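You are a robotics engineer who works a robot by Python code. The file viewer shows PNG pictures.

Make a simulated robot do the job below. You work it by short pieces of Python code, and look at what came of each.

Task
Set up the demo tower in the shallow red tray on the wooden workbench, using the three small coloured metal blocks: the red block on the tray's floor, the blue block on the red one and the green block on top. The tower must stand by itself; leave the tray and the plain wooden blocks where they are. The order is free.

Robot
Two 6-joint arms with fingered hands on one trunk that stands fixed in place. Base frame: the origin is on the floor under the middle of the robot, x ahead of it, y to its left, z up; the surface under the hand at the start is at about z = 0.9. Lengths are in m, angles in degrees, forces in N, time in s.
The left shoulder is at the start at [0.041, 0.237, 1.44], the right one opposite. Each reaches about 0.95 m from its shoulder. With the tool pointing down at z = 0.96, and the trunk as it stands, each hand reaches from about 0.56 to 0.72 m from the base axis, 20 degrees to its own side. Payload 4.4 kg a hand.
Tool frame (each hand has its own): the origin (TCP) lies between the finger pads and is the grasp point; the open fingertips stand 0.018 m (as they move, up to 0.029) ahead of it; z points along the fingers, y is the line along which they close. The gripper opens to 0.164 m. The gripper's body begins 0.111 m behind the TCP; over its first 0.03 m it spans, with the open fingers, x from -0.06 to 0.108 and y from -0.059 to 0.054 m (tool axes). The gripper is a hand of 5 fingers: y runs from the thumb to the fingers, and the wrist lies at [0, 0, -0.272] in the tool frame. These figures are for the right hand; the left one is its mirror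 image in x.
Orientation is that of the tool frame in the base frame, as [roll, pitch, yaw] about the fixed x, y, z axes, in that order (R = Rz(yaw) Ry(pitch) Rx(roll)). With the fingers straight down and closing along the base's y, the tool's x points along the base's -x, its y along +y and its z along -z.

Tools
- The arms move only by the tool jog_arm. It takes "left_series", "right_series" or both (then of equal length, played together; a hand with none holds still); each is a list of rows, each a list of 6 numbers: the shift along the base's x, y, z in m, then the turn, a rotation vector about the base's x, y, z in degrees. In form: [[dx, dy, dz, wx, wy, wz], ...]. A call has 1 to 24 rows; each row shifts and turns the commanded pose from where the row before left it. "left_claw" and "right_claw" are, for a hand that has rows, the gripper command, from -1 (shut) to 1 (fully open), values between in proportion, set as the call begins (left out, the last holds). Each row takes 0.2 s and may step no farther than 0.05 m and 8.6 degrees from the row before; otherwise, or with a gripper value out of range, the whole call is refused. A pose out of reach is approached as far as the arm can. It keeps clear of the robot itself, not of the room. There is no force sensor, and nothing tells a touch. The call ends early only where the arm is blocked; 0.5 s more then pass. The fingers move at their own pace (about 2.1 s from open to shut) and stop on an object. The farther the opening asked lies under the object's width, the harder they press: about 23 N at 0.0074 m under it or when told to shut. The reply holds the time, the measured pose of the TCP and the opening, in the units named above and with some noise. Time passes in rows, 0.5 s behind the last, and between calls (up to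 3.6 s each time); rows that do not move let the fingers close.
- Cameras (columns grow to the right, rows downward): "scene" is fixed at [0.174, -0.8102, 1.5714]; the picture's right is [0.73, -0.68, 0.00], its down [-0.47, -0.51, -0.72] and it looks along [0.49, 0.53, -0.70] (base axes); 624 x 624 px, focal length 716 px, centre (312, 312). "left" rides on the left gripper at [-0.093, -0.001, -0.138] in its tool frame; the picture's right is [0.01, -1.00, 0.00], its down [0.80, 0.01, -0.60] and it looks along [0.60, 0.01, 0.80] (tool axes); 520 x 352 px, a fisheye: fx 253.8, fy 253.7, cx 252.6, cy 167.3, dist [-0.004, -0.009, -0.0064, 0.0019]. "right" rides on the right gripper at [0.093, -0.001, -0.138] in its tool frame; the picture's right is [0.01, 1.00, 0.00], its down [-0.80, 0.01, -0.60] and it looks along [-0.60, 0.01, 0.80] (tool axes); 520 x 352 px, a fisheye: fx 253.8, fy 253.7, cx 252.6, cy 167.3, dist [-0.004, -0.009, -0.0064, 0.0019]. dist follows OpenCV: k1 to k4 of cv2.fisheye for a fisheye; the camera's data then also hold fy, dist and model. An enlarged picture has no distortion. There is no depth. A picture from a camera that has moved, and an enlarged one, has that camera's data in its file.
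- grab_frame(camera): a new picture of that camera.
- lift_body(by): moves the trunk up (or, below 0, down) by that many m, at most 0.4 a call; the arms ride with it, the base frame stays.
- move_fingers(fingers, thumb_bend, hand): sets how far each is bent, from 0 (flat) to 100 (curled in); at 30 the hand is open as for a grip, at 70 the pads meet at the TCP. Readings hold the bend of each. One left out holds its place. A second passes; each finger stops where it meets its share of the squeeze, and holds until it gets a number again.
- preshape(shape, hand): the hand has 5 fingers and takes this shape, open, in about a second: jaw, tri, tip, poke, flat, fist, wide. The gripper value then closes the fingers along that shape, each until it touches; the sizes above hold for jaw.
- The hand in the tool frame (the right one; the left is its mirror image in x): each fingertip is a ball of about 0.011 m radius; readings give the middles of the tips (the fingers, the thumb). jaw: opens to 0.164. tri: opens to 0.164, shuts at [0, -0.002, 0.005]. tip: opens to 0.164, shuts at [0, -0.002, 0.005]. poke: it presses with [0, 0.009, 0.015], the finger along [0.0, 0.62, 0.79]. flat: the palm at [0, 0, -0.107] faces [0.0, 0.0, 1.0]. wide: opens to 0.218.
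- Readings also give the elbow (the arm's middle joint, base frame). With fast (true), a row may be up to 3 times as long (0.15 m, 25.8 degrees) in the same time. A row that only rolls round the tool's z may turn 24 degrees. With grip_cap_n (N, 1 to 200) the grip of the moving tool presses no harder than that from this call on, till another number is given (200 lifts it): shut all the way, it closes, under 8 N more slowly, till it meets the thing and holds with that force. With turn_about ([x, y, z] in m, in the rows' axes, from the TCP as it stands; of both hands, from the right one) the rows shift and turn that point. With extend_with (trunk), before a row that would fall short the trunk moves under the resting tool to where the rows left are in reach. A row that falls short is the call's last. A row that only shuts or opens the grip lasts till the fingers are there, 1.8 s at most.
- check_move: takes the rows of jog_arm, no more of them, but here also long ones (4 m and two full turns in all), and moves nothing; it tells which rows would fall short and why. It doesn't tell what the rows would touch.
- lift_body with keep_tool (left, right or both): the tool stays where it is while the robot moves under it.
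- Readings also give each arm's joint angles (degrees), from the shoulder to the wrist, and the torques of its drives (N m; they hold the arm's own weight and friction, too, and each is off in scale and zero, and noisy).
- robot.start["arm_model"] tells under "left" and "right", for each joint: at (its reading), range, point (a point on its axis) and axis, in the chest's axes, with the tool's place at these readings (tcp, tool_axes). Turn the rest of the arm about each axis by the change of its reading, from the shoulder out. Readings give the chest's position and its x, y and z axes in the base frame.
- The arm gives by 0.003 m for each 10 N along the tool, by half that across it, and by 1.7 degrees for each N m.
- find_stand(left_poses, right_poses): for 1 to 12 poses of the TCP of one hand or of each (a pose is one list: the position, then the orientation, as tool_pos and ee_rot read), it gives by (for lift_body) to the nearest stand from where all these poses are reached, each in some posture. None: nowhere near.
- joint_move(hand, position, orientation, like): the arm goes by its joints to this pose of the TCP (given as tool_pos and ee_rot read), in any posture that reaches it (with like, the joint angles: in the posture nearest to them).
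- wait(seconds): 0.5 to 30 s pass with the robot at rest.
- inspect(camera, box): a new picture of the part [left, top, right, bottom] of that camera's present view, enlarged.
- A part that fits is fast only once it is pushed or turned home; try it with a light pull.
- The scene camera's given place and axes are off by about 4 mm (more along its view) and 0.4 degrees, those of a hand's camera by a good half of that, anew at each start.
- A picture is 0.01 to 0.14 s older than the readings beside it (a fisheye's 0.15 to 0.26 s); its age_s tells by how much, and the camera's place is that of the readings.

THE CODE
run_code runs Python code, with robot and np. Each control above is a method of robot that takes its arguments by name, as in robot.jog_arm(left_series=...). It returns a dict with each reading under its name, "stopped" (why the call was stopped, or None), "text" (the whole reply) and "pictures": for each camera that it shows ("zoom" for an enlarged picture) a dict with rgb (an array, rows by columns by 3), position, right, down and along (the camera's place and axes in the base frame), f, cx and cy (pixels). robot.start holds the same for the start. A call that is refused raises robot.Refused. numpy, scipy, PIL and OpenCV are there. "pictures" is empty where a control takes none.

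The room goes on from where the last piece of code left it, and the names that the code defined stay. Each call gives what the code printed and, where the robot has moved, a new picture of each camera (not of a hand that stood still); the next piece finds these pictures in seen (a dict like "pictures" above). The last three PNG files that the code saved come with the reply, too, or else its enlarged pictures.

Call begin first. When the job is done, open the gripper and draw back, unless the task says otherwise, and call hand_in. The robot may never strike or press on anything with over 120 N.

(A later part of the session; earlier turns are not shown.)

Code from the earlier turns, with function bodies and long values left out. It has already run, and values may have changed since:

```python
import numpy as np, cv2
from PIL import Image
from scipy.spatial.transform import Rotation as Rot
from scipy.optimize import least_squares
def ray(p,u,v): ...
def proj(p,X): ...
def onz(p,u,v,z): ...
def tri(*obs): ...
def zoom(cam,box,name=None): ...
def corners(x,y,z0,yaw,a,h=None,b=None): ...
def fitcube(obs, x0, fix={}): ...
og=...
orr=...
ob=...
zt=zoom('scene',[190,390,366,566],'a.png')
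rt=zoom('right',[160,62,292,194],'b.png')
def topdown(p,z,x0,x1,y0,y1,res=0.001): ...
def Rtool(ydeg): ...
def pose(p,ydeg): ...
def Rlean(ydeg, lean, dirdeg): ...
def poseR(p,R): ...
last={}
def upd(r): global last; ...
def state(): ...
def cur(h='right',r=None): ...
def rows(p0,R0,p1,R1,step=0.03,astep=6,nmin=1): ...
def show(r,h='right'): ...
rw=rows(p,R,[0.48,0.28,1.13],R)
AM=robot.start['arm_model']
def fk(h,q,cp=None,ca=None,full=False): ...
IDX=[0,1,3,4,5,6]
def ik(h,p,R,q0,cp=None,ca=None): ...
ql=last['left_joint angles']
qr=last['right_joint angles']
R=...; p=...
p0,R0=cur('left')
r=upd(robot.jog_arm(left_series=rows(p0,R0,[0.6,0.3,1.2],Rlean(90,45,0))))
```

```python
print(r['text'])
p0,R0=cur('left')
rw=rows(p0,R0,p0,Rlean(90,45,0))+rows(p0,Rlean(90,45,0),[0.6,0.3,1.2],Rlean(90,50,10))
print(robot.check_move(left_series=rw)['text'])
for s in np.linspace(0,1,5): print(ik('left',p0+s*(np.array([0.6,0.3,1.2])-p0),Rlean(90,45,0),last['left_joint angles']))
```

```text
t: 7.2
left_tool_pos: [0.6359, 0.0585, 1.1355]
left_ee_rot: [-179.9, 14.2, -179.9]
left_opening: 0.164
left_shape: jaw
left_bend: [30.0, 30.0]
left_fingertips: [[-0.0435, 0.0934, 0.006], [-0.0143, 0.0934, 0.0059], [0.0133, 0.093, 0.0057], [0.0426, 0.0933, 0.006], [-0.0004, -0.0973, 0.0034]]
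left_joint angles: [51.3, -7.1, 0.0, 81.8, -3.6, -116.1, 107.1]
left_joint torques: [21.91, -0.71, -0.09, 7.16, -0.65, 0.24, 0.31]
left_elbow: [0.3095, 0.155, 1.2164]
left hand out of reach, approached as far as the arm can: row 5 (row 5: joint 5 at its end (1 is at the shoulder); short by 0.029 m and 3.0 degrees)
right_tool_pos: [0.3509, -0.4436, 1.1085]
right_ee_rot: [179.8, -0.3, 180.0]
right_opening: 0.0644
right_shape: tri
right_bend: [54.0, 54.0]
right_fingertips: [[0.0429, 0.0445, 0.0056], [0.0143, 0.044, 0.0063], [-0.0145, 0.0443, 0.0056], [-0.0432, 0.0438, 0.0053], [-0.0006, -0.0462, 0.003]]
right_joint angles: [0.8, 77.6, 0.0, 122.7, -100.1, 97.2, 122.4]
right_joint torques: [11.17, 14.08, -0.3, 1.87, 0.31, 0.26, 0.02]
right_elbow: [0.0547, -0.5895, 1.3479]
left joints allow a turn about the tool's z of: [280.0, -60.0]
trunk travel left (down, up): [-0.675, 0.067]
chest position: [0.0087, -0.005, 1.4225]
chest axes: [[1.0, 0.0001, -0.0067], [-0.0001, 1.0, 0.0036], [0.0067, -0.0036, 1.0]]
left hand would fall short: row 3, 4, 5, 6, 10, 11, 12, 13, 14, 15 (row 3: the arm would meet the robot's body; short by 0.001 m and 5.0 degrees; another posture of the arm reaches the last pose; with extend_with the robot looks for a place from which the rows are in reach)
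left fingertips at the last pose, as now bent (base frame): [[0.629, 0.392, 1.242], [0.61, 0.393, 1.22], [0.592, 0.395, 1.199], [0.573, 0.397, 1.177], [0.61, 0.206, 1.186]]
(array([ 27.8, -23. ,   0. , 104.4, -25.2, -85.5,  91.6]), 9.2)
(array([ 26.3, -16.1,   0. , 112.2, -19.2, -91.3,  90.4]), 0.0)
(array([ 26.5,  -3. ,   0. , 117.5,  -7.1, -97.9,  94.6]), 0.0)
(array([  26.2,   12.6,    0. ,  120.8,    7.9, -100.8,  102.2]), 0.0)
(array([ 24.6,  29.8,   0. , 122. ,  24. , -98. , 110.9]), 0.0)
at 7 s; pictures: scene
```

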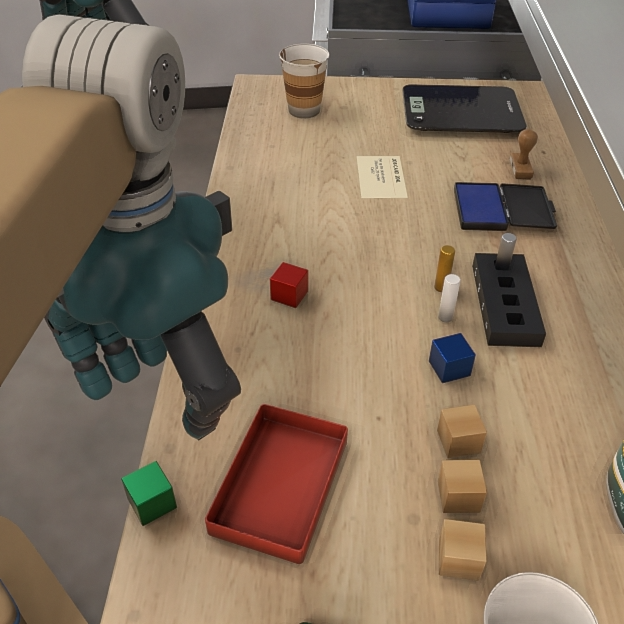

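```python
def jrows(h,q1,n=12,q0=None):
    q0=np.array(last[h+'_joint angles'] if q0 is None else q0,float);out=[];pp,RR=fk(h,q0)
    for s in np.linspace(0,1,n+1)[1:]:
        p,R=fk(h,q0+s*(np.array(q1)-q0))
        out.append(list(map(float,np.r_[p-pp,np.degrees((R*RR.inv()).as_rotvec())])));pp,RR=p,R
    return out,pp,RR
rw,pp,RR=jrows('left',[22,28,0,112,20,-85,108],12)
print(pp,RR.as_matrix()[:,2],np.abs(rw).max(0))
c=robot.check_move(left_series=rw)['text'];print(c)
if 'every row' in c:
    r=upd(robot.jog_arm(left_series=rw));print(r['text'])
```

```text
[0.6424 0.3274 1.151 ] [ 0.7309  0.0243 -0.682 ] [0.0112 0.027  0.0061 1.0094 2.8534 1.4009]
every row is in reach
left fingertips at the last pose, as now bent (base frame): [[0.68, 0.42, 1.172], [0.661, 0.419, 1.151], [0.641, 0.418, 1.13], [0.621, 0.416, 1.109], [0.657, 0.228, 1.144]]
t: 10.2
left_tool_pos: [0.6521, 0.3222, 1.1449]
left_ee_rot: [-179.2, 46.6, -176.9]
left_opening: 0.164
left_shape: jaw
left_bend: [30.0, 30.0]
left_fingertips: [[-0.0435, 0.0934, 0.006], [-0.0143, 0.0934, 0.0059], [0.0133, 0.093, 0.0057], [0.0426, 0.0933, 0.006], [-0.0004, -0.0973, 0.0034]]
left_joint angles: [22.4, 27.3, 0.0, 111.2, 19.5, -84.8, 107.6]
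left_joint torques: [17.54, 6.48, -0.01, 8.54, -0.87, 1.64, 0.3]
left_elbow: [0.1908, 0.3939, 1.1456]
right_tool_pos: [0.3512, -0.4439, 1.1084]
right_ee_rot: [179.8, -0.3, -179.9]
right_opening: 0.0644
right_shape: tri
right_bend: [54.0, 54.0]
right_fingertips: [[0.0429, 0.0445, 0.0056], [0.0143, 0.044, 0.0063], [-0.0145, 0.0443, 0.0056], [-0.0432, 0.0438, 0.0053], [-0.0006, -0.0462, 0.003]]
right_joint angles: [0.7, 77.5, 0.0, 122.1, -100.1, 97.1, 121.7]
right_joint torques: [12.08, 13.49, -0.48, 1.57, 0.26, 0.4, 0.04]
right_elbow: [0.0551, -0.5875, 1.35]
left joints allow a turn about the tool's z of: [280.0, -60.0]
trunk travel left (down, up): [-0.675, 0.067]
chest position: [0.0078, -0.0017, 1.4224]
chest axes: [[1.0, 0.0, -0.0059], [0.0, 1.0, 0.0014], [0.0059, -0.0014, 1.0]]
at 10 s; pictures: scene, left
```

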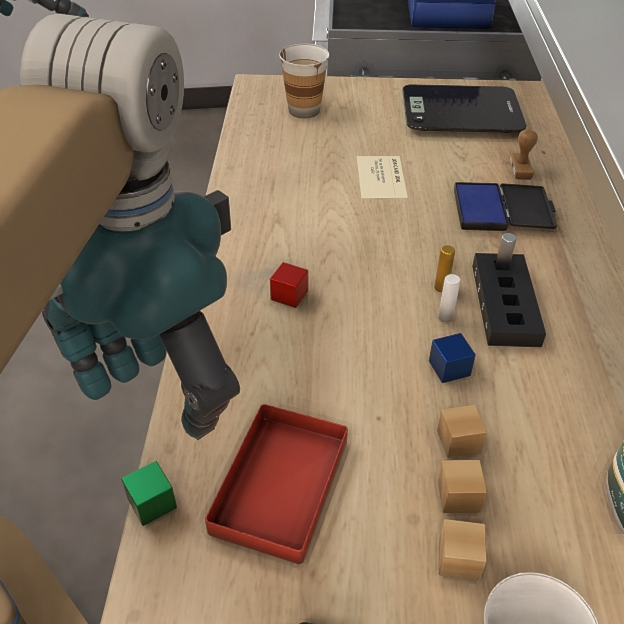

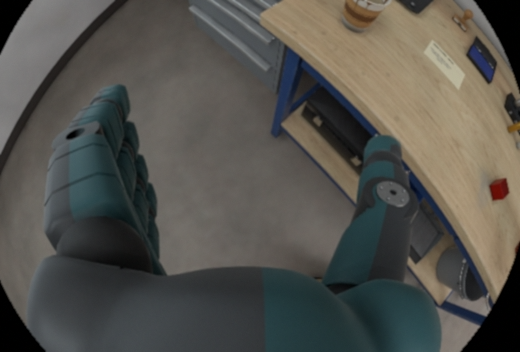

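```python
r=upd(robot.preshape(shape='jaw',hand='right'))
r=upd(robot.lift_body(by=-0.09));print(r['text'])
p0,R0=cur()
tgt=np.array([0.64,-0.262,1.02]);Rt=Rlean(111.3,6,0)
q=last['right_joint angles']
for s in np.linspace(0,1,6):
    R=Rot.from_rotvec(s*(Rt*R0.inv()).as_rotvec())*R0
    q,e=ik('right',p0+s*(tgt-p0),R,q);print(q,e)
print(robot.check_move(right_series=rows(p0,R0,tgt,Rt))['text'])
```

```text
t: 12.7
left_tool_pos: [0.6515, 0.3239, 1.0567]
left_ee_rot: [-179.4, 46.6, -177.2]
left_opening: 0.164
left_shape: jaw
left_bend: [30.0, 30.0]
left_fingertips: [[-0.0435, 0.0934, 0.006], [-0.0143, 0.0934, 0.0059], [0.0133, 0.093, 0.0057], [0.0426, 0.0933, 0.006], [-0.0004, -0.0973, 0.0034]]
left_joint angles: [22.6, 27.5, 0.0, 111.3, 19.5, -84.9, 107.6]
left_joint torques: [16.34, 5.66, 0.15, 6.87, -0.99, 1.53, 0.24]
left_elbow: [0.19, 0.3927, 1.0568]
right_tool_pos: [0.35, -0.4422, 1.0181]
right_ee_rot: [179.9, -0.3, -179.9]
right_opening: 0.1636
right_shape: jaw
right_bend: [30.0, 30.0]
right_fingertips: [[0.0426, 0.0937, 0.0062], [0.0138, 0.0924, 0.0062], [-0.0144, 0.0924, 0.0065], [-0.043, 0.093, 0.0056], [0.0003, -0.0974, 0.0024]]
right_joint angles: [0.5, 78.5, 0.0, 122.5, -99.7, 96.2, 122.0]
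right_joint torques: [10.96, 13.46, -0.56, 1.12, 0.24, 0.3, -0.09]
right_elbow: [0.0556, -0.5881, 1.2633]
trunk travel left (down, up): [-0.585, 0.157]
chest position: [0.0091, -0.0008, 1.3331]
chest axes: [[0.9999, 0.0, -0.0104], [0.0, 1.0, 0.0011], [0.0104, -0.0011, 0.9999]]
[   1.6   75.8    0.   120.6 -101.3   98.4  120.3] 0.0
[  14.8   56.4    0.   115.8 -114.9  115.   114.1] 3.9
[  20.4   47.8    0.   110.6 -122.6  115.   106.1] 28.0
[  27.7   37.3    0.   101.7 -134.1  115.    95.9] 41.2
[  38.3   26.     0.    87.7 -149.   115.    85.3] 34.5
[  48.9   18.6    0.    74.2 -159.5  115.    78.7] 4.3
right hand would fall short: row 3, 4, 5, 6, 7, 8, 9, 10, 11, 12 (row 3: joint 5 at its end (1 is at the shoulder); short by 0.02 m and 1.0 degrees; the last pose is in reach with the trunk moved by 0.05 m; with extend_with the robot looks for a place from which the rows are in reach)
right fingertips at the last pose, as now bent (base frame): [[0.568, -0.192, 1.005], [0.595, -0.182, 1.008], [0.621, -0.172, 1.011], [0.648, -0.161, 1.014], [0.676, -0.354, 1.02]]
at 13 s; pictures: scene, right, left
```

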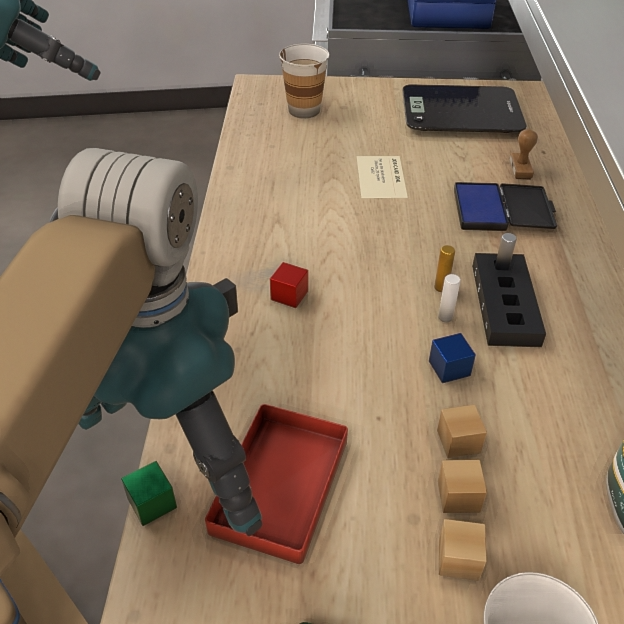

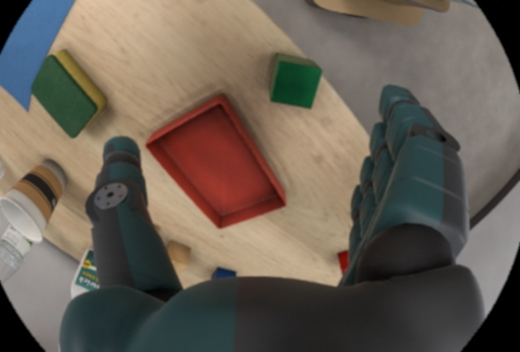

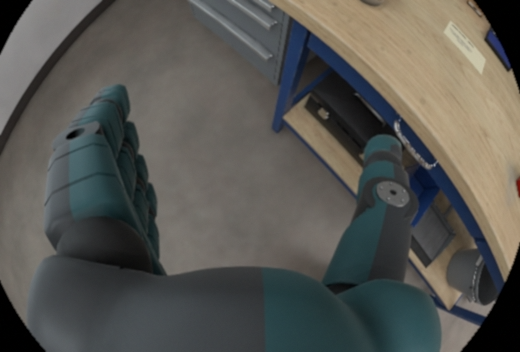

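```python
rg2=zoom('right',[252,36,340,124],'a.png')
rt2=zoom('right',[140,85,295,240],'b.png')
import copy
def ikfree(p,R,q0,dz=0):
    old=copy.deepcopy(AM['right']['range'])
    AM['right']['range'][4]=[-200,200];AM['right']['range'][5]=[-150,150]
    try: return ik('right',np.array(p),R,q0,np.array(last['chest position'])+[0,0,dz])
    finally: AM['right']['range']=old
for dz in (0,0.05):
  print('dz',dz)
  for y in (-0.26,-0.33,-0.4,-0.47):
    s=''
    for x in (0.44,0.5,0.56,0.6,0.645):
        q,e=ikfree([x,y,1.0],Rtool(115),[30,40,0,90,-140,110,80],dz);s+=' (%4.0f %4.0f %4.0f e%.0f)'%(q[3],q[4],q[5],e)
    print(y,s)
```

```text
dz 0
-0.26  ( 116 -152  138 e0) ( 103 -155  133 e0) (  88 -158  126 e0) (  78 -159  121 e0) (  63 -161  115 e0)
-0.33  ( 113 -136  130 e0) ( 101 -144  128 e0) (  86 -150  123 e0) (  75 -153  119 e0) (  60 -156  112 e0)
-0.4  ( 108 -126  121 e0) (  96 -135  122 e0) (  82 -143  119 e0) (  70 -148  115 e0) (  54 -153  109 e0)
-0.47  ( 102 -119  112 e0) (  89 -130  115 e0) (  74 -139  114 e0) (  62 -145  111 e0) (  43 -152  104 e0)
dz 0.05
-0.26  ( 113 -160  132 e0) ( 100 -160  127 e0) (  86 -161  120 e0) (  75 -162  116 e0) (  60 -162  109 e0)
-0.33  ( 111 -144  125 e0) (  98 -149  122 e0) (  84 -153  118 e0) (  72 -156  113 e0) (  57 -158  107 e0)
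-0.4  ( 106 -133  117 e0) (  94 -140  117 e0) (  79 -147  114 e0) (  67 -151  110 e0) (  50 -154  103 e0)
-0.47  (  99 -125  109 e0) (  87 -134  111 e0) (  71 -142  109 e0) (  59 -147  105 e0) (  38 -153   97 e0)
at 13 s; pictures: a.png, b.png
```

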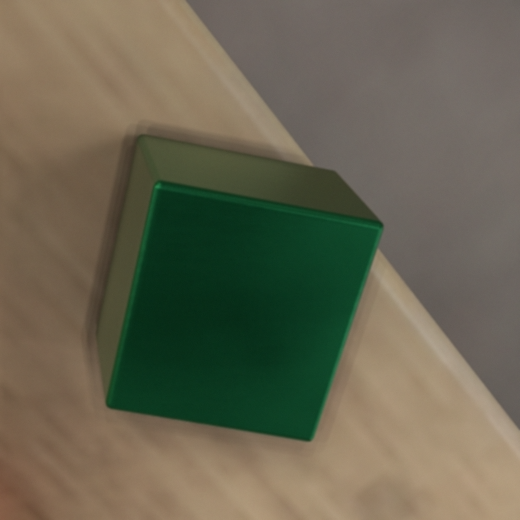

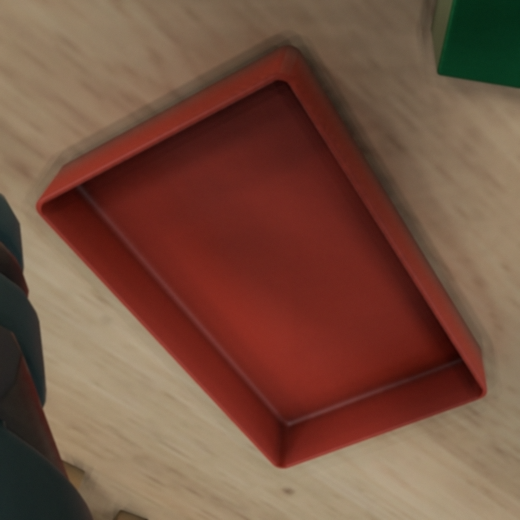

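```python
og2=(rg2,[(157,180),(385,224),(312,442),(105,407)],[(137,134),(335,169)])
print(fitcube([og[1],og2],[0.325,-0.402,0.9,0,0.038]), fitcube([og[0],og2],[0.325,-0.402,0.9,0,0.038]),fitcube([og2],[0.325,-0.402,0.9,0,0.038],{4:0.0385}))
for a,b,c in (((291,72),(284,73),(52,462)),((477,408),(489,395),(256,47)),((271,493),(281,470),(562,130)),((46,208),(34,206),(401,574))):
    print(tri((rt,*a),(rt2,*b))[0],tri((zt,*c),(rt2,*b)))
def ikc(p,R,q0=None,h='right'):
    # IK corrected by the present offset between model and reading
    pm,Rm=fk(h,last[h+'_joint angles']);p0,R0=cur(h)
    return ik(h,np.array(p)-(p0-pm),R,last[h+'_joint angles'] if q0 is None else q0)
def pathinfo(rw,h='right'):
    p,R=cur(h)
    for w in rw:
        p=p+w[:3];R=Rot.from_rotvec(np.radians(w[3:]))*R
        print(p.round(3),'lean %.1f'%np.degrees(np.arccos(-R.as_matrix()[2,2])),end=' | ')
    print()
q1,e=ikc([0.655,-0.262,1.02],Rlean(111.3,8,0),[48,18,0,70,-159,112,78]);print(q1,e)
rw,_,_=jrows('right',q1,16);pathinfo(rw);print(np.abs(rw).max(0))
print(robot.check_move(right_series=rw)['text'])
```

```text
(array([ 0.33  , -0.401 ,  0.8839, -9.0474,  0.0418]), np.float64(1.0153212389928616)) (array([ 0.3227, -0.4063,  0.911 , -9.2406,  0.0381]), np.float64(0.3688509955665186)) (array([ 0.3239, -0.4057,  0.9076, -9.0598,  0.0385]), np.float64(0.16955854241054735))
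[ 0.3429 -0.4699  0.9409] (array([ 0.3435, -0.4726,  0.9367]), [0.0001206576580136251, 0.0001206576580136568])
[ 0.4893 -0.3949  0.925 ] (array([ 0.479 , -0.3983,  0.9355]), [2.924829175476886e-05, 2.9248291754737328e-05])
[ 0.5379 -0.4866  0.9262] (array([ 0.5289, -0.4863,  0.9333]), [0.0002229475267126994, 0.0002229475267125999])
[ 0.3953 -0.5612  0.9305] (array([ 0.3933, -0.5611,  0.9326]), [6.403498962384119e-06, 6.403498962433357e-06])
[  49.4   18.2    0.    74.9 -160.3  114.5   79.1] 0.0
[ 0.379 -0.449  1.019] lean 2.8 | [ 0.407 -0.454  1.019] lean 5.6 | [ 0.433 -0.457  1.019] lean 7.9 | [ 0.458 -0.458  1.018] lean 9.7 | [ 0.481 -0.457  1.018] lean 11.2 | [ 0.504 -0.454  1.016] lean 12.3 | [ 0.525 -0.447  1.015] lean 13.1 | [ 0.545 -0.438  1.013] lean 13.4 | [ 0.564 -0.425  1.011] lean 13.5 | [ 0.582 -0.41   1.01 ] lean 13.3 | [ 0.599 -0.391  1.009] lean 12.8 | [ 0.614 -0.37   1.009] lean 12.1 | [ 0.627 -0.347  1.01 ] lean 11.1 | [ 0.639 -0.32   1.012] lean 10.0 | [ 0.648 -0.292  1.016] lean 8.8 | [ 0.655 -0.262  1.021] lean 7.5 | 
[0.0292 0.0298 0.0049 1.0896 3.1408 3.1748]
every row is in reach
right fingertips at the last pose, as now bent (base frame): [[0.583, -0.192, 1.004], [0.61, -0.182, 1.007], [0.636, -0.172, 1.011], [0.663, -0.161, 1.015], [0.69, -0.354, 1.021]]
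at 13 s; pictures: scene
```

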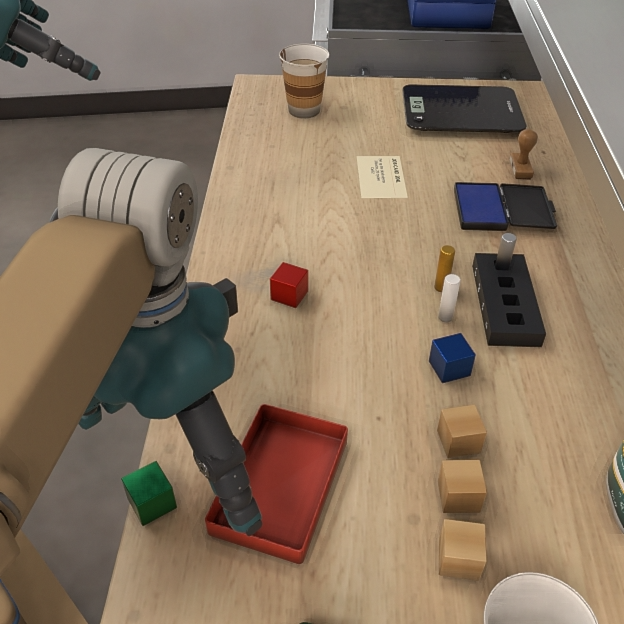

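```python
r=upd(robot.jog_arm(right_series=rw,right_claw=0.0));print(r['text'])
```

```text
t: 17.2
left_tool_pos: [0.6524, 0.324, 1.0535]
left_ee_rot: [-179.2, 46.5, -177.0]
left_opening: 0.164
left_shape: jaw
left_bend: [30.0, 30.0]
left_fingertips: [[-0.0435, 0.0934, 0.006], [-0.0143, 0.0934, 0.0059], [0.0133, 0.093, 0.0057], [0.0426, 0.0933, 0.006], [-0.0004, -0.0973, 0.0034]]
left_joint angles: [22.4, 27.5, 0.0, 111.8, 19.5, -85.1, 107.8]
left_joint torques: [17.03, 6.04, 0.2, 7.75, -1.02, 1.33, 0.27]
left_elbow: [0.189, 0.3931, 1.0574]
right_tool_pos: [0.6578, -0.2623, 1.0178]
right_ee_rot: [-177.4, 7.2, -158.6]
right_opening: 0.0819
right_shape: jaw
right_bend: [50.0, 50.0]
right_fingertips: [[0.0431, 0.0523, 0.0066], [0.0146, 0.0536, 0.0061], [-0.0138, 0.0535, 0.0068], [-0.0425, 0.0527, 0.0064], [0.0003, -0.056, 0.0029]]
right_joint angles: [49.3, 18.4, 0.0, 75.0, -160.1, 114.4, 79.0]
right_joint torques: [31.75, 6.72, -0.3, 6.03, 0.25, 0.05, -0.01]
right_elbow: [0.3247, -0.3085, 1.146]
right joints allow a turn about the tool's z of: [90.0, -250.0]
trunk travel left (down, up): [-0.585, 0.157]
chest position: [0.011, 0.0018, 1.3313]
chest axes: [[0.9999, 0.0001, -0.0128], [-0.0001, 1.0, -0.0005], [0.0128, 0.0005, 0.9999]]
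at 17 s; pictures: scene, right
```

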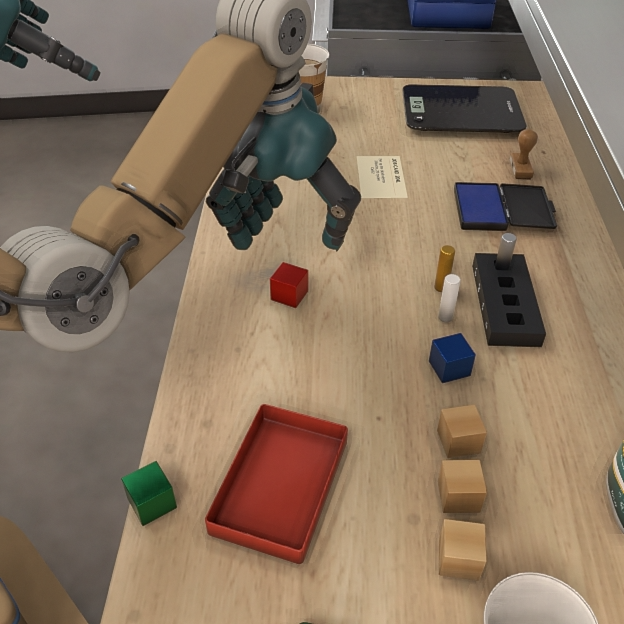

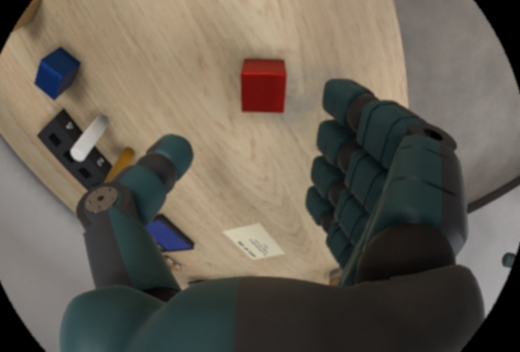

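```python
rr2=zoom('right',[220,42,308,130],'a.png')
rb2=zoom('right',[14,30,102,118],'b.png')
zh=zoom('scene',[190,120,380,310],'c.png')
print(proj(zh,[cur()[0]+cur()[1].apply(t) for t in last['right_fingertips']]))
```

```text
[[187.6588 399.0798]
 [219.5171 349.7793]
 [253.6747 305.3482]
 [288.1695 260.2694]
 [487.5407 386.2372]]
at 17 s; pictures: a.png, b.png, c.png
```

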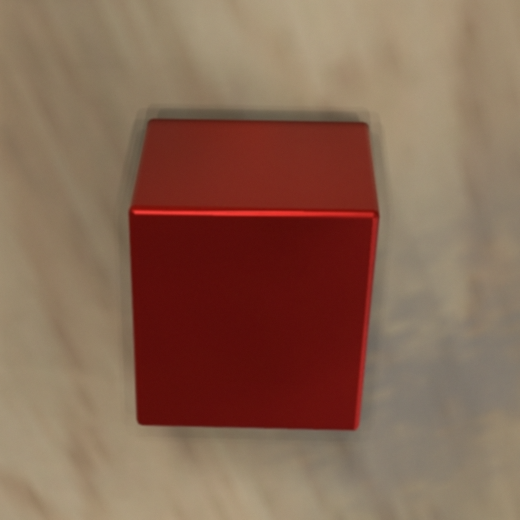

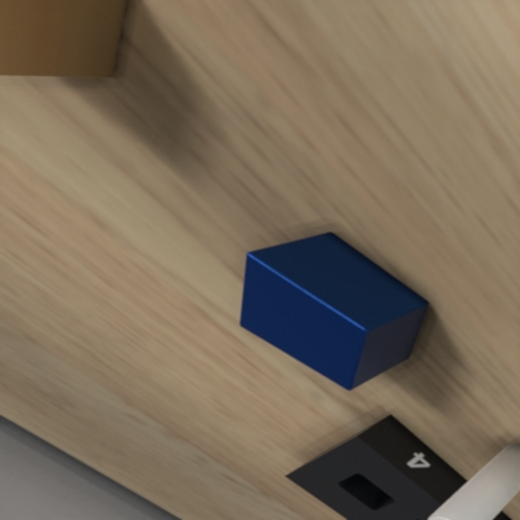

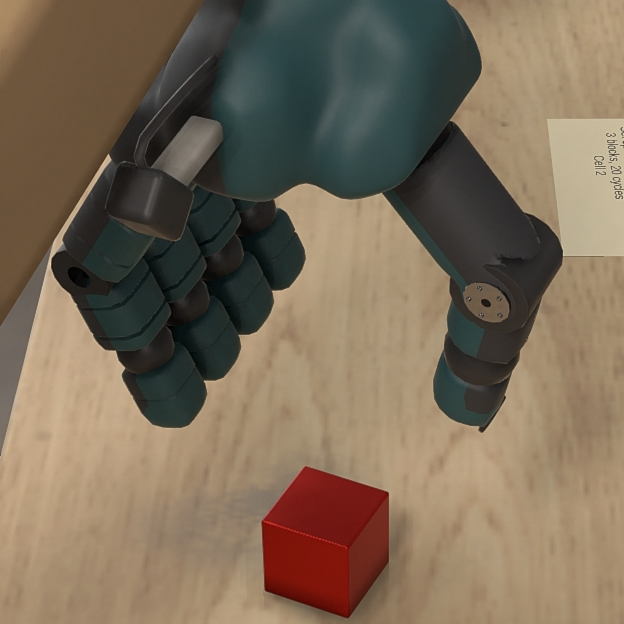

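```python
or2=(rr2,[(129,209),(381,212),(359,432),(136,425)],[(148,119),(369,122)])
print('hand only a=.0385',fitcube([or2],[0.646,-0.259,0.9,0,0.038],{4:0.0385}))
print('hand only z=.905',fitcube([or2],[0.646,-0.259,0.9,0,0.038],{2:0.905}))
print('hand+scene',fitcube([or2,orr[0]],[0.646,-0.259,0.9,0,0.038]))
print('hand+left',fitcube([or2,orr[1]],[0.646,-0.259,0.9,0,0.038]))
ob2=(rb2,[(247,253),(366,330),(351,390),(240,325)],[(331,232),(429,302),(411,357)])
print('blue hand+hand',fitcube([ob2,ob[1]],[0.70,-0.49,0.9,0,0.038]))
print('blue hand+scene',fitcube([ob2,ob[0]],[0.70,-0.49,0.9,0,0.038]))
zc=zoom('scene',[345,140,420,215]);Image.fromarray(np.rot90(zc['rgb'])).save('a.png')
```

```text
hand only a=.0385 (array([ 0.6483, -0.2605,  0.9093, 21.793 ,  0.0385]), np.float64(0.20806725798470033))
hand only z=.905 (array([ 0.65  , -0.2598,  0.905 , 21.793 ,  0.0392]), np.float64(0.2118443879320034))
hand+scene (array([ 0.6475, -0.2582,  0.9021, 21.6271,  0.039 ]), np.float64(3.457153485963861))
hand+left (array([ 0.6491, -0.2595,  0.9059, 22.1195,  0.0387]), np.float64(0.7453263492868546))
blue hand+hand (array([  0.7071,  -0.4936,   0.9048, -23.8484,   0.0385]), np.float64(0.8999582079141027))
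blue hand+scene (array([  0.7041,  -0.493 ,   0.904 , -24.6962,   0.0385]), np.float64(3.520432699647382))
at 17 s; pictures: a.png
```

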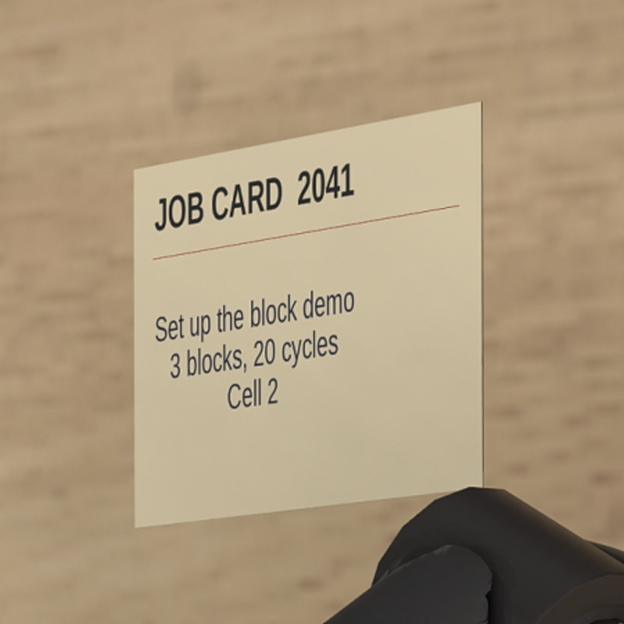

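```python
def go(p,R,step=0.02,astep=5,nmin=1,claw=None,check=True,quiet=False,**kw):
    p0,R0=cur();rw=rows(p0,R0,p,R,step,astep,nmin)
    assert len(rw)<=24,len(rw)
    if check:
        c=robot.check_move(right_series=rw)['text']
        if 'every row' not in c:
            print('NOT MOVED:',c);return None
    if claw is not None: kw['right_claw']=claw
    r=upd(robot.jog_arm(right_series=rw,**kw))
    p1,R1=cur()
    if not quiet: show(r)
    print('  err mm',((p1-p)*1000).round(1),'deg',np.degrees((R1*R.inv()).as_rotvec()).round(2),[l for l in r['text'].split('\n') if 'reach' in l or 'block' in l])
    return r
go(np.array([0.649,-0.260,0.975]),Rtool(111.8),step=0.01,astep=2)
def zoomat(cam,X,half,name=None):
    p=robot.grab_frame(camera=cam)['pictures'][cam];u,v=proj(p,X)[0]
    H,W=p['rgb'].shape[:2];u=np.clip(u,half,W-half);v=np.clip(v,half,H-half)
    return zoom(cam,[u-half,v-half,u+half,v+half],name)
rr3=zoomat('right',[0.649,-0.26,0.93],55,'a.png')
```

```text
t 18.6 stopped None pos [0.6454, -0.26, 0.9755] rot [-179.8, 0.0, -158.1] open 0.0819 
  q [50.6, 16.5, 0.0, 65.3, -161.9, 113.8, 76.4] tau [31.38, 6.81, -0.58, 6.6, 0.38, 0.26, -0.07] elbow [0.333, -0.2974, 1.1434] chest [0.0111, 0.002, 1.3313]
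  err mm [-3.6  0.   0.5] deg [-0.19 -0.07  0.1 ] []
at 19 s; pictures: scene, right, a.png
```

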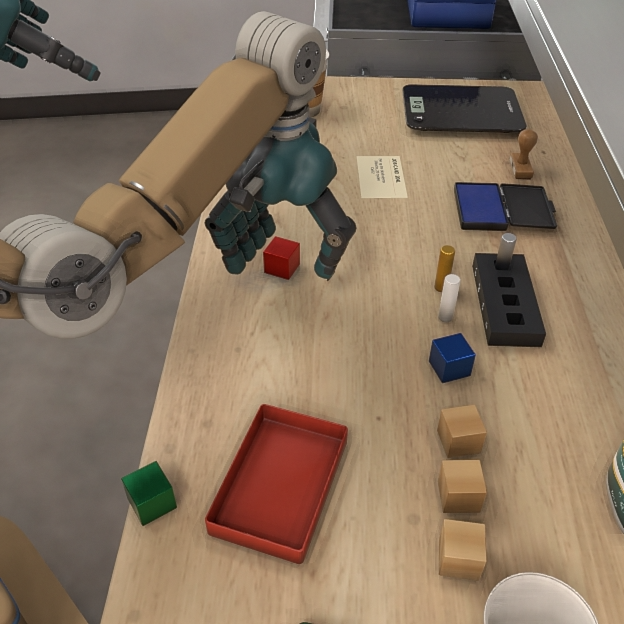

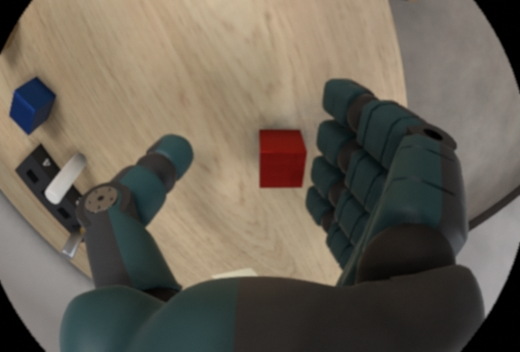

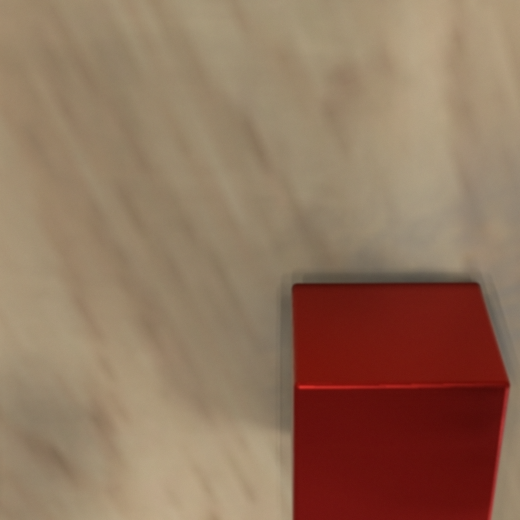

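```python
r=upd(robot.wait(seconds=1.5));show(r)
zr4=zoom('scene',[230,206,334,310],'a.png')
rr4=zoom('right',[238,114,326,202],'b.png')
```

```text
t 20.1 stopped None pos [0.6451, -0.2598, 0.975] rot [-179.8, 0.0, -158.1] open 0.0819 
  q [50.4, 16.5, 0.0, 65.5, -161.9, 113.7, 76.4] tau [31.87, 6.05, -0.25, 6.53, 0.24, 0.36, -0.03] elbow [0.3302, -0.2945, 1.1442] chest [0.0111, 0.002, 1.3313]
at 20 s; pictures: scene, a.png, b.png
```

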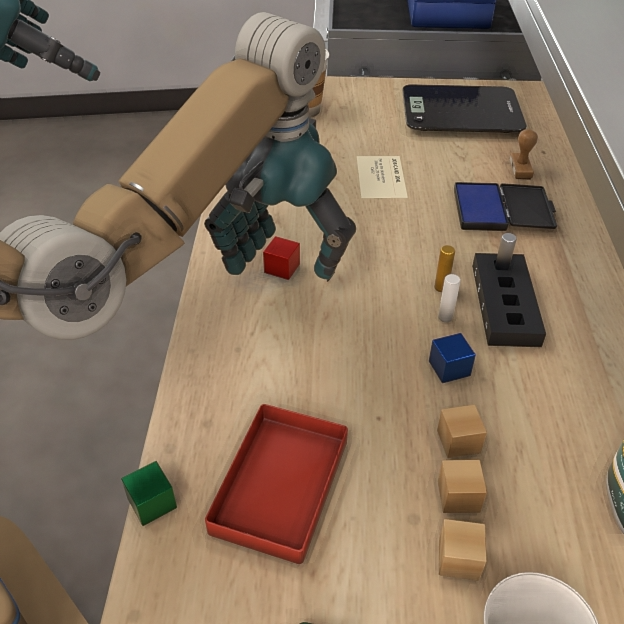

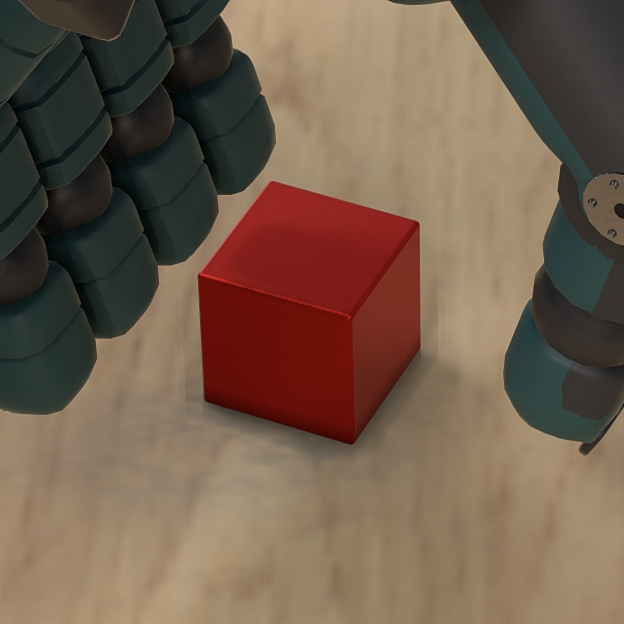

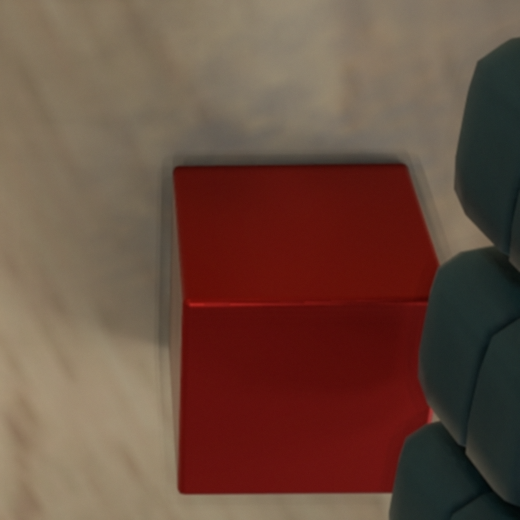

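```python
or4=(rr4,[(184,304),(178,495)],[(172,166),(406,163)])
os4=(zr4,[(272,180),(420,222),(352,317),(198,274)],[(204,401),(354,445),(421,351)])
print('hand z=.907',fitcube([or4],[0.67,-0.22,0.9,15,0.038],{2:0.907}))
print('hand a',fitcube([or4],[0.67,-0.22,0.9,15,0.038],{4:0.0385}))
print('scene z=.9',fitcube([os4],[0.67,-0.22,0.9,0,0.038],{2:0.9}))
print('both',fitcube([or4,os4],[0.67,-0.22,0.9,0,0.038]))
rr5=zoom('right',[238,114,326,202],'b.png')
```

```text
hand z=.907 (array([ 0.6779, -0.2106,  0.907 , 23.4647,  0.0384]), np.float64(0.1408826271618854))
hand a (array([ 0.6782, -0.2104,  0.9065, 23.4644,  0.0385]), np.float64(0.1412205913732011))
scene z=.9 (array([ 0.6758, -0.206 ,  0.9   , 23.233 ,  0.0389]), np.float64(0.43318902502519224))
both (array([ 0.6755, -0.2089,  0.9037, 24.6199,  0.0386]), np.float64(2.8375269536719974))
at 20 s; pictures: b.png
```

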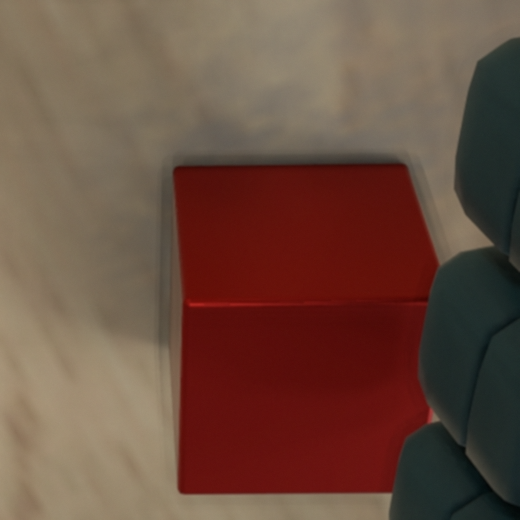

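```python
for z in (0.98,0.937):
    for lean,d in ((0,0),(2,-90),(3,-90),(3,90),(3,0)):
        print(z,lean,d,*ikc([0.678,-0.2105,z],Rlean(113.5,lean,d)))
p0,R0=cur()
rw=rows(p0,R0,[0.678,-0.2105,0.98],Rtool(113.5),0.015)+rows(np.array([0.678,-0.2105,0.98]),Rtool(113.5),[0.678,-0.2105,0.937],Rtool(113.5),0.015)
print(robot.check_move(right_series=rw)['text'])
```

```text
0.98 0 0 [  58.7   12.4    0.    51.9 -164.   108.3   76. ] 1.3
0.98 2 -90 [  59.    12.6    0.    51.3 -164.   108.4   75.8] 11.0
0.98 3 -90 [  59.2   12.7    0.    51.1 -164.   108.5   75.7] 15.8
0.98 3 90 [  58.3   13.6    0.    52.1 -160.5  107.8   76. ] 0.0
0.98 3 0 [  55.8   12.5    0.    57.8 -164.   108.3   76.6] 3.6
0.937 0 0 [  57.    11.8    0.    47.8 -164.   102.7   74.8] 6.0
0.937 2 -90 [  57.5   12.     0.    46.9 -164.   102.7   74.6] 15.6
0.937 3 -90 [  57.7   12.     0.    46.5 -164.   102.7   74.6] 20.4
0.937 3 90 [  56.4   12.5    0.    48.4 -161.8  102.4   74.8] 0.0
0.937 3 0 [  53.8   11.8    0.    54.1 -164.   102.8   75.4] 8.5
every row is in reach
right fingertips at the last pose, as now bent (base frame): [[0.619, -0.18, 0.932], [0.645, -0.169, 0.932], [0.671, -0.157, 0.932], [0.698, -0.146, 0.932], [0.701, -0.263, 0.936]]
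at 20 s; pictures: scene
```

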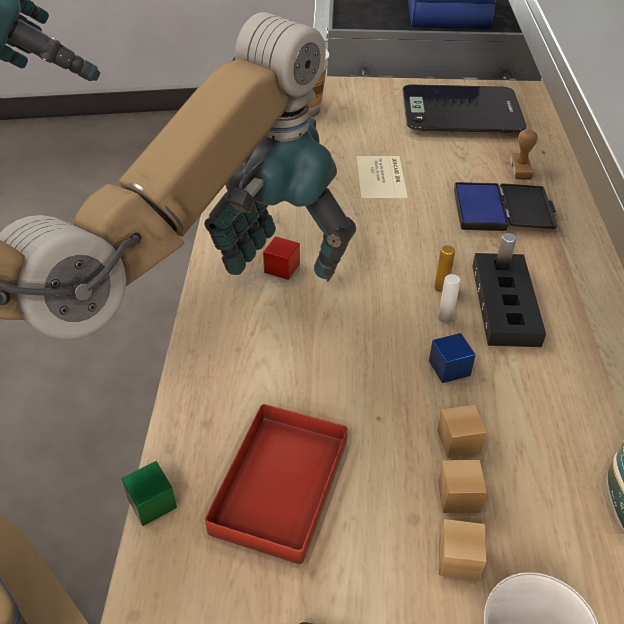

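```python
Rr=Rlean(113.5,2,113.5)
go(np.array([0.678,-0.2105,0.978]),Rr,step=0.012)
rr6=zoomat('right',[0.678,-0.2105,0.93],50,'a.png')
```

```text
t 22.2 stopped None pos [0.6805, -0.2107, 0.9784] rot [178.0, -0.1, -156.7] open 0.0819 
  q [59.1, 13.1, 0.0, 50.5, -162.2, 107.7, 75.9] tau [34.23, 6.64, -0.59, 6.95, 0.37, 0.38, -0.07] elbow [0.3585, -0.2596, 1.1875] chest [0.0113, 0.0002, 1.3326]
  err mm [ 2.5 -0.2  0.4] deg [-0.04  0.09 -0.2 ] []
at 22 s; pictures: scene, right, a.png
```

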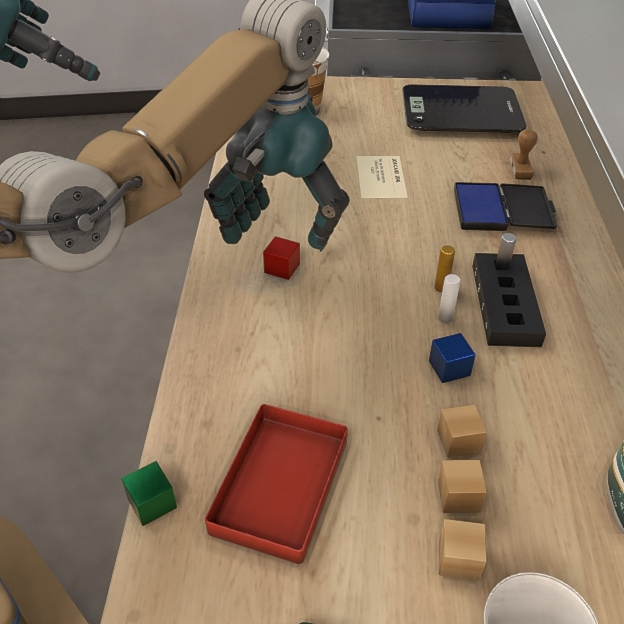

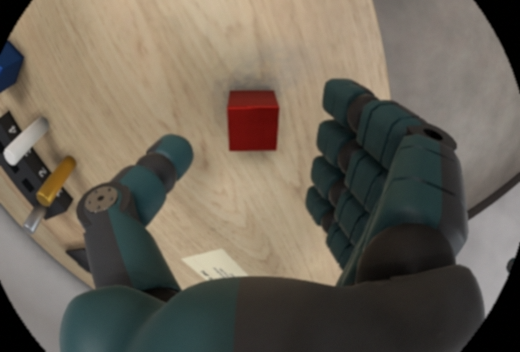

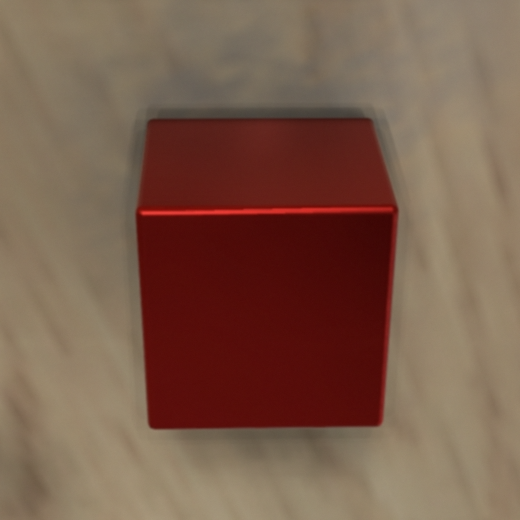

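```python
or6=(rr6,[(136,210),(400,205),(383,427),(148,430)],[(147,119),(373,118)])
print('hand z=.907',fitcube([or6],[0.67,-0.22,0.9,15,0.038],{2:0.907}))
print('hand a',fitcube([or6],[0.67,-0.22,0.9,15,0.038],{4:0.0385}))
print('2 hand',fitcube([or6,or4],[0.67,-0.22,0.9,15,0.038]))
f,_=fitcube([or6],[0.67,-0.22,0.9,15,0.038],{2:0.907})
tg=np.array([f[0],f[1],0.9385])+0.0013*np.array([np.cos(np.radians(113.5)),np.sin(np.radians(113.5)),0])
print(tg)
go(tg,Rr,step=0.008)
rr7=zoomat('right',[f[0],f[1],0.93],70,'a.png')
```

```text
hand z=.907 (array([ 0.6787, -0.2095,  0.907 , 23.64  ,  0.0386]), np.float64(0.2397694453217215))
hand a (array([ 0.6784, -0.2097,  0.9078, 23.64  ,  0.0385]), np.float64(0.23884959356506033))
2 hand (array([ 0.6807, -0.2085,  0.902 , 23.5916,  0.0395]), np.float64(0.2413606038608913))
[ 0.6782 -0.2083  0.9385]
t 23.9 stopped None pos [0.6768, -0.2077, 0.9399] rot [178.0, -0.1, -156.7] open 0.0819 
  q [57.0, 11.8, 0.0, 48.2, -163.5, 103.4, 75.3] tau [34.38, 5.03, -0.78, 6.59, 0.32, 0.3, 0.07] elbow [0.351, -0.2569, 1.1716] chest [0.0112, 0.0002, 1.3326]
  err mm [-1.4  0.6  1.4] deg [-0.04  0.09 -0.2 ] []
at 24 s; pictures: scene, right, a.png
```

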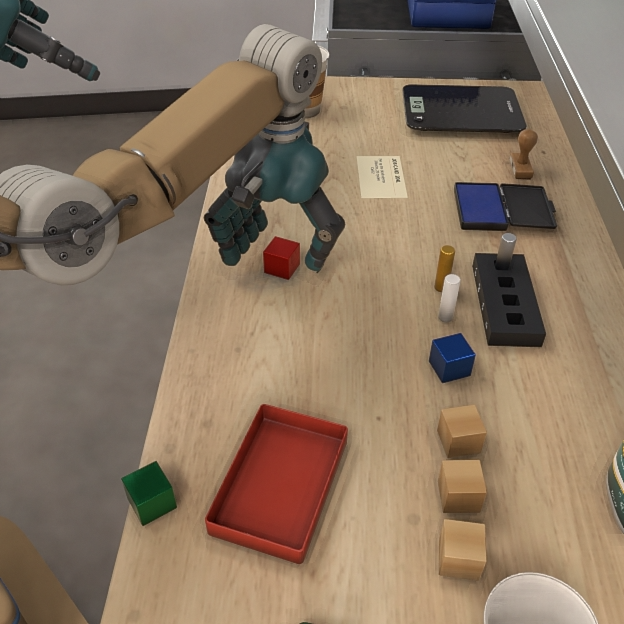

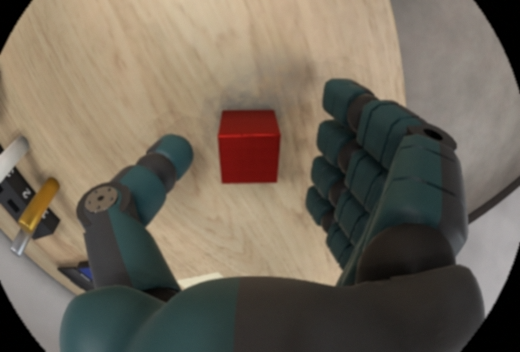

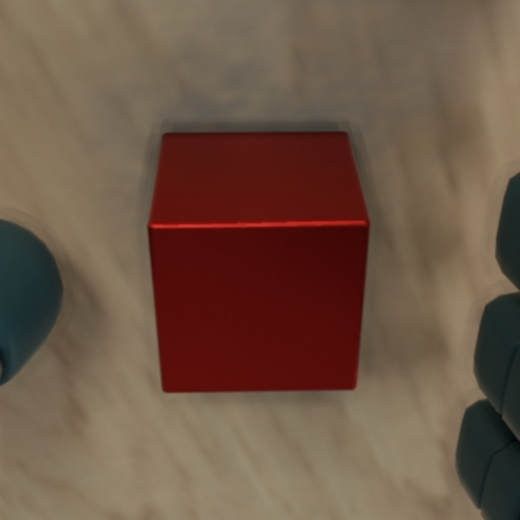

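```python
or7=(rr7,[(148,225),(370,222),(357,390),(162,393)],[(162,132),(347,131)])
fa,e=fitcube([or7],[0.67,-0.22,0.9,15,0.038],{4:0.0385});print(fa,e)
print('2 hand',fitcube([or6,or7],[0.67,-0.22,0.9,15,0.038]))
print('2 hand',fitcube([or4,or7],[0.67,-0.22,0.9,15,0.038]))
p,R=cur()
print('centre in tool',R.inv().apply(np.array([fa[0],fa[1],fa[2]+0.01925])-p))
tips=[p+R.apply(t) for t in last['right_fingertips']];print(np.array(tips))
im=rr7['rgb'].copy()
full=robot.grab_frame(camera='right')['pictures']['right']
big=cv2.resize(full['rgb'],None,fx=2,fy=2)
for t in tips:
    u,v=proj(full,t)[0];d=np.linalg.norm(t-full['position'])
    cv2.circle(big,(int(u*2),int(v*2)),int(2*253.8*0.011/d),(255,255,0),1)
Image.fromarray(big).save('a.png')
```

```text
[ 0.6796 -0.21    0.906  23.5692  0.0385] 0.16874721664498324
2 hand (array([ 0.6788, -0.2099,  0.907 , 23.5998,  0.0384]), np.float64(0.48539555131676043))
2 hand (array([ 0.6803, -0.2094,  0.9038, 23.3832,  0.039 ]), np.float64(0.41353240876606034))
centre in tool [-0.0016 -0.0037  0.0146]
[[ 0.6164 -0.1765  0.9352]
 [ 0.6421 -0.1641  0.9357]
 [ 0.6682 -0.1529  0.9349]
 [ 0.6949 -0.1423  0.9353]
 [ 0.6986 -0.2591  0.935 ]]
at 24 s; pictures: a.png
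```

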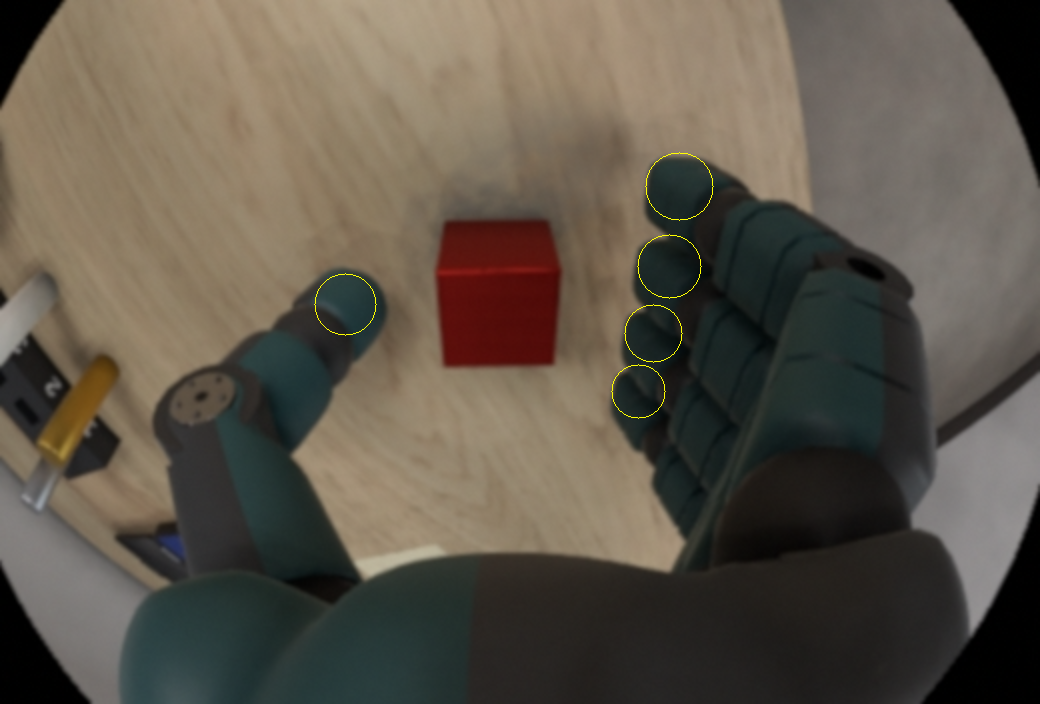

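```python
def nudge(d,w=(0,0,0),n=2,claw=None,**kw):
    if claw is not None: kw['right_claw']=claw
    r=upd(robot.jog_arm(right_series=[list(map(float,np.r_[d,w]/n))]*n,**kw));show(r)
    x=[l for l in r['text'].split('\n') if 'reach' in l or 'block' in l]
    if x: print(x)
    return r
nudge(R.apply([-0.0016,-0.003,0.002]))
def cl(w): return w/0.082-1
nudge([0,0,0],n=1,claw=cl(0.055))
nudge([0,0,0],n=1,claw=-1)
nudge([0,0,0],n=2)
print(last['right_fingertips'],last['right_bend'])
rr8=zoomat('right',[0.679,-0.21,0.93],70,'a.png')
zr8=zoom('scene',[215,190,345,320],'b.png')
```

```text
t 24.8 stopped None pos [0.681, -0.2104, 0.9372] rot [177.8, 0.0, -156.7] open 0.0819 
  q [57.6, 11.9, 0.0, 46.4, -163.4, 102.2, 74.9] tau [33.34, 5.91, -0.44, 6.99, 0.27, 0.43, 0.02] elbow [0.3514, -0.2554, 1.1751] chest [0.0114, 0.0002, 1.3326]
t 26.3 stopped None pos [0.6807, -0.2104, 0.9369] rot [178.1, -0.1, -156.7] open 0.0518 
  q [57.6, 11.9, 0.0, 46.5, -163.4, 102.2, 74.9] tau [33.97, 6.11, -0.26, 6.95, 0.35, 0.37, 0.0] elbow [0.3514, -0.2554, 1.1751] chest [0.0113, 0.0002, 1.3326]
t 27.6 stopped None pos [0.6806, -0.2101, 0.9373] rot [178.0, -0.1, -156.7] open 0.0341 
  q [57.6, 11.9, 0.0, 46.4, -163.4, 102.3, 74.9] tau [34.25, 6.82, -0.43, 6.42, 0.13, 0.25, -0.04] elbow [0.3558, -0.2568, 1.1769] chest [0.0111, 0.0004, 1.3326]
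t 28.5 stopped None pos [0.6808, -0.2105, 0.9368] rot [178.0, -0.1, -156.7] open 0.0342 
  q [57.6, 11.9, 0.0, 46.4, -163.4, 102.2, 74.9] tau [33.87, 6.58, -0.25, 6.91, 0.3, 0.45, 0.0] elbow [0.3551, -0.2596, 1.1759] chest [0.0114, 0.0002, 1.3326]
[[0.0431, 0.026, 0.0076], [0.0139, 0.0267, 0.0061], [-0.014, 0.0263, 0.0073], [-0.0426, 0.0264, 0.0068], [0.0001, -0.0324, 0.0032]] [63.0, 60.0]
at 28 s; pictures: scene, right, a.png, b.png
```

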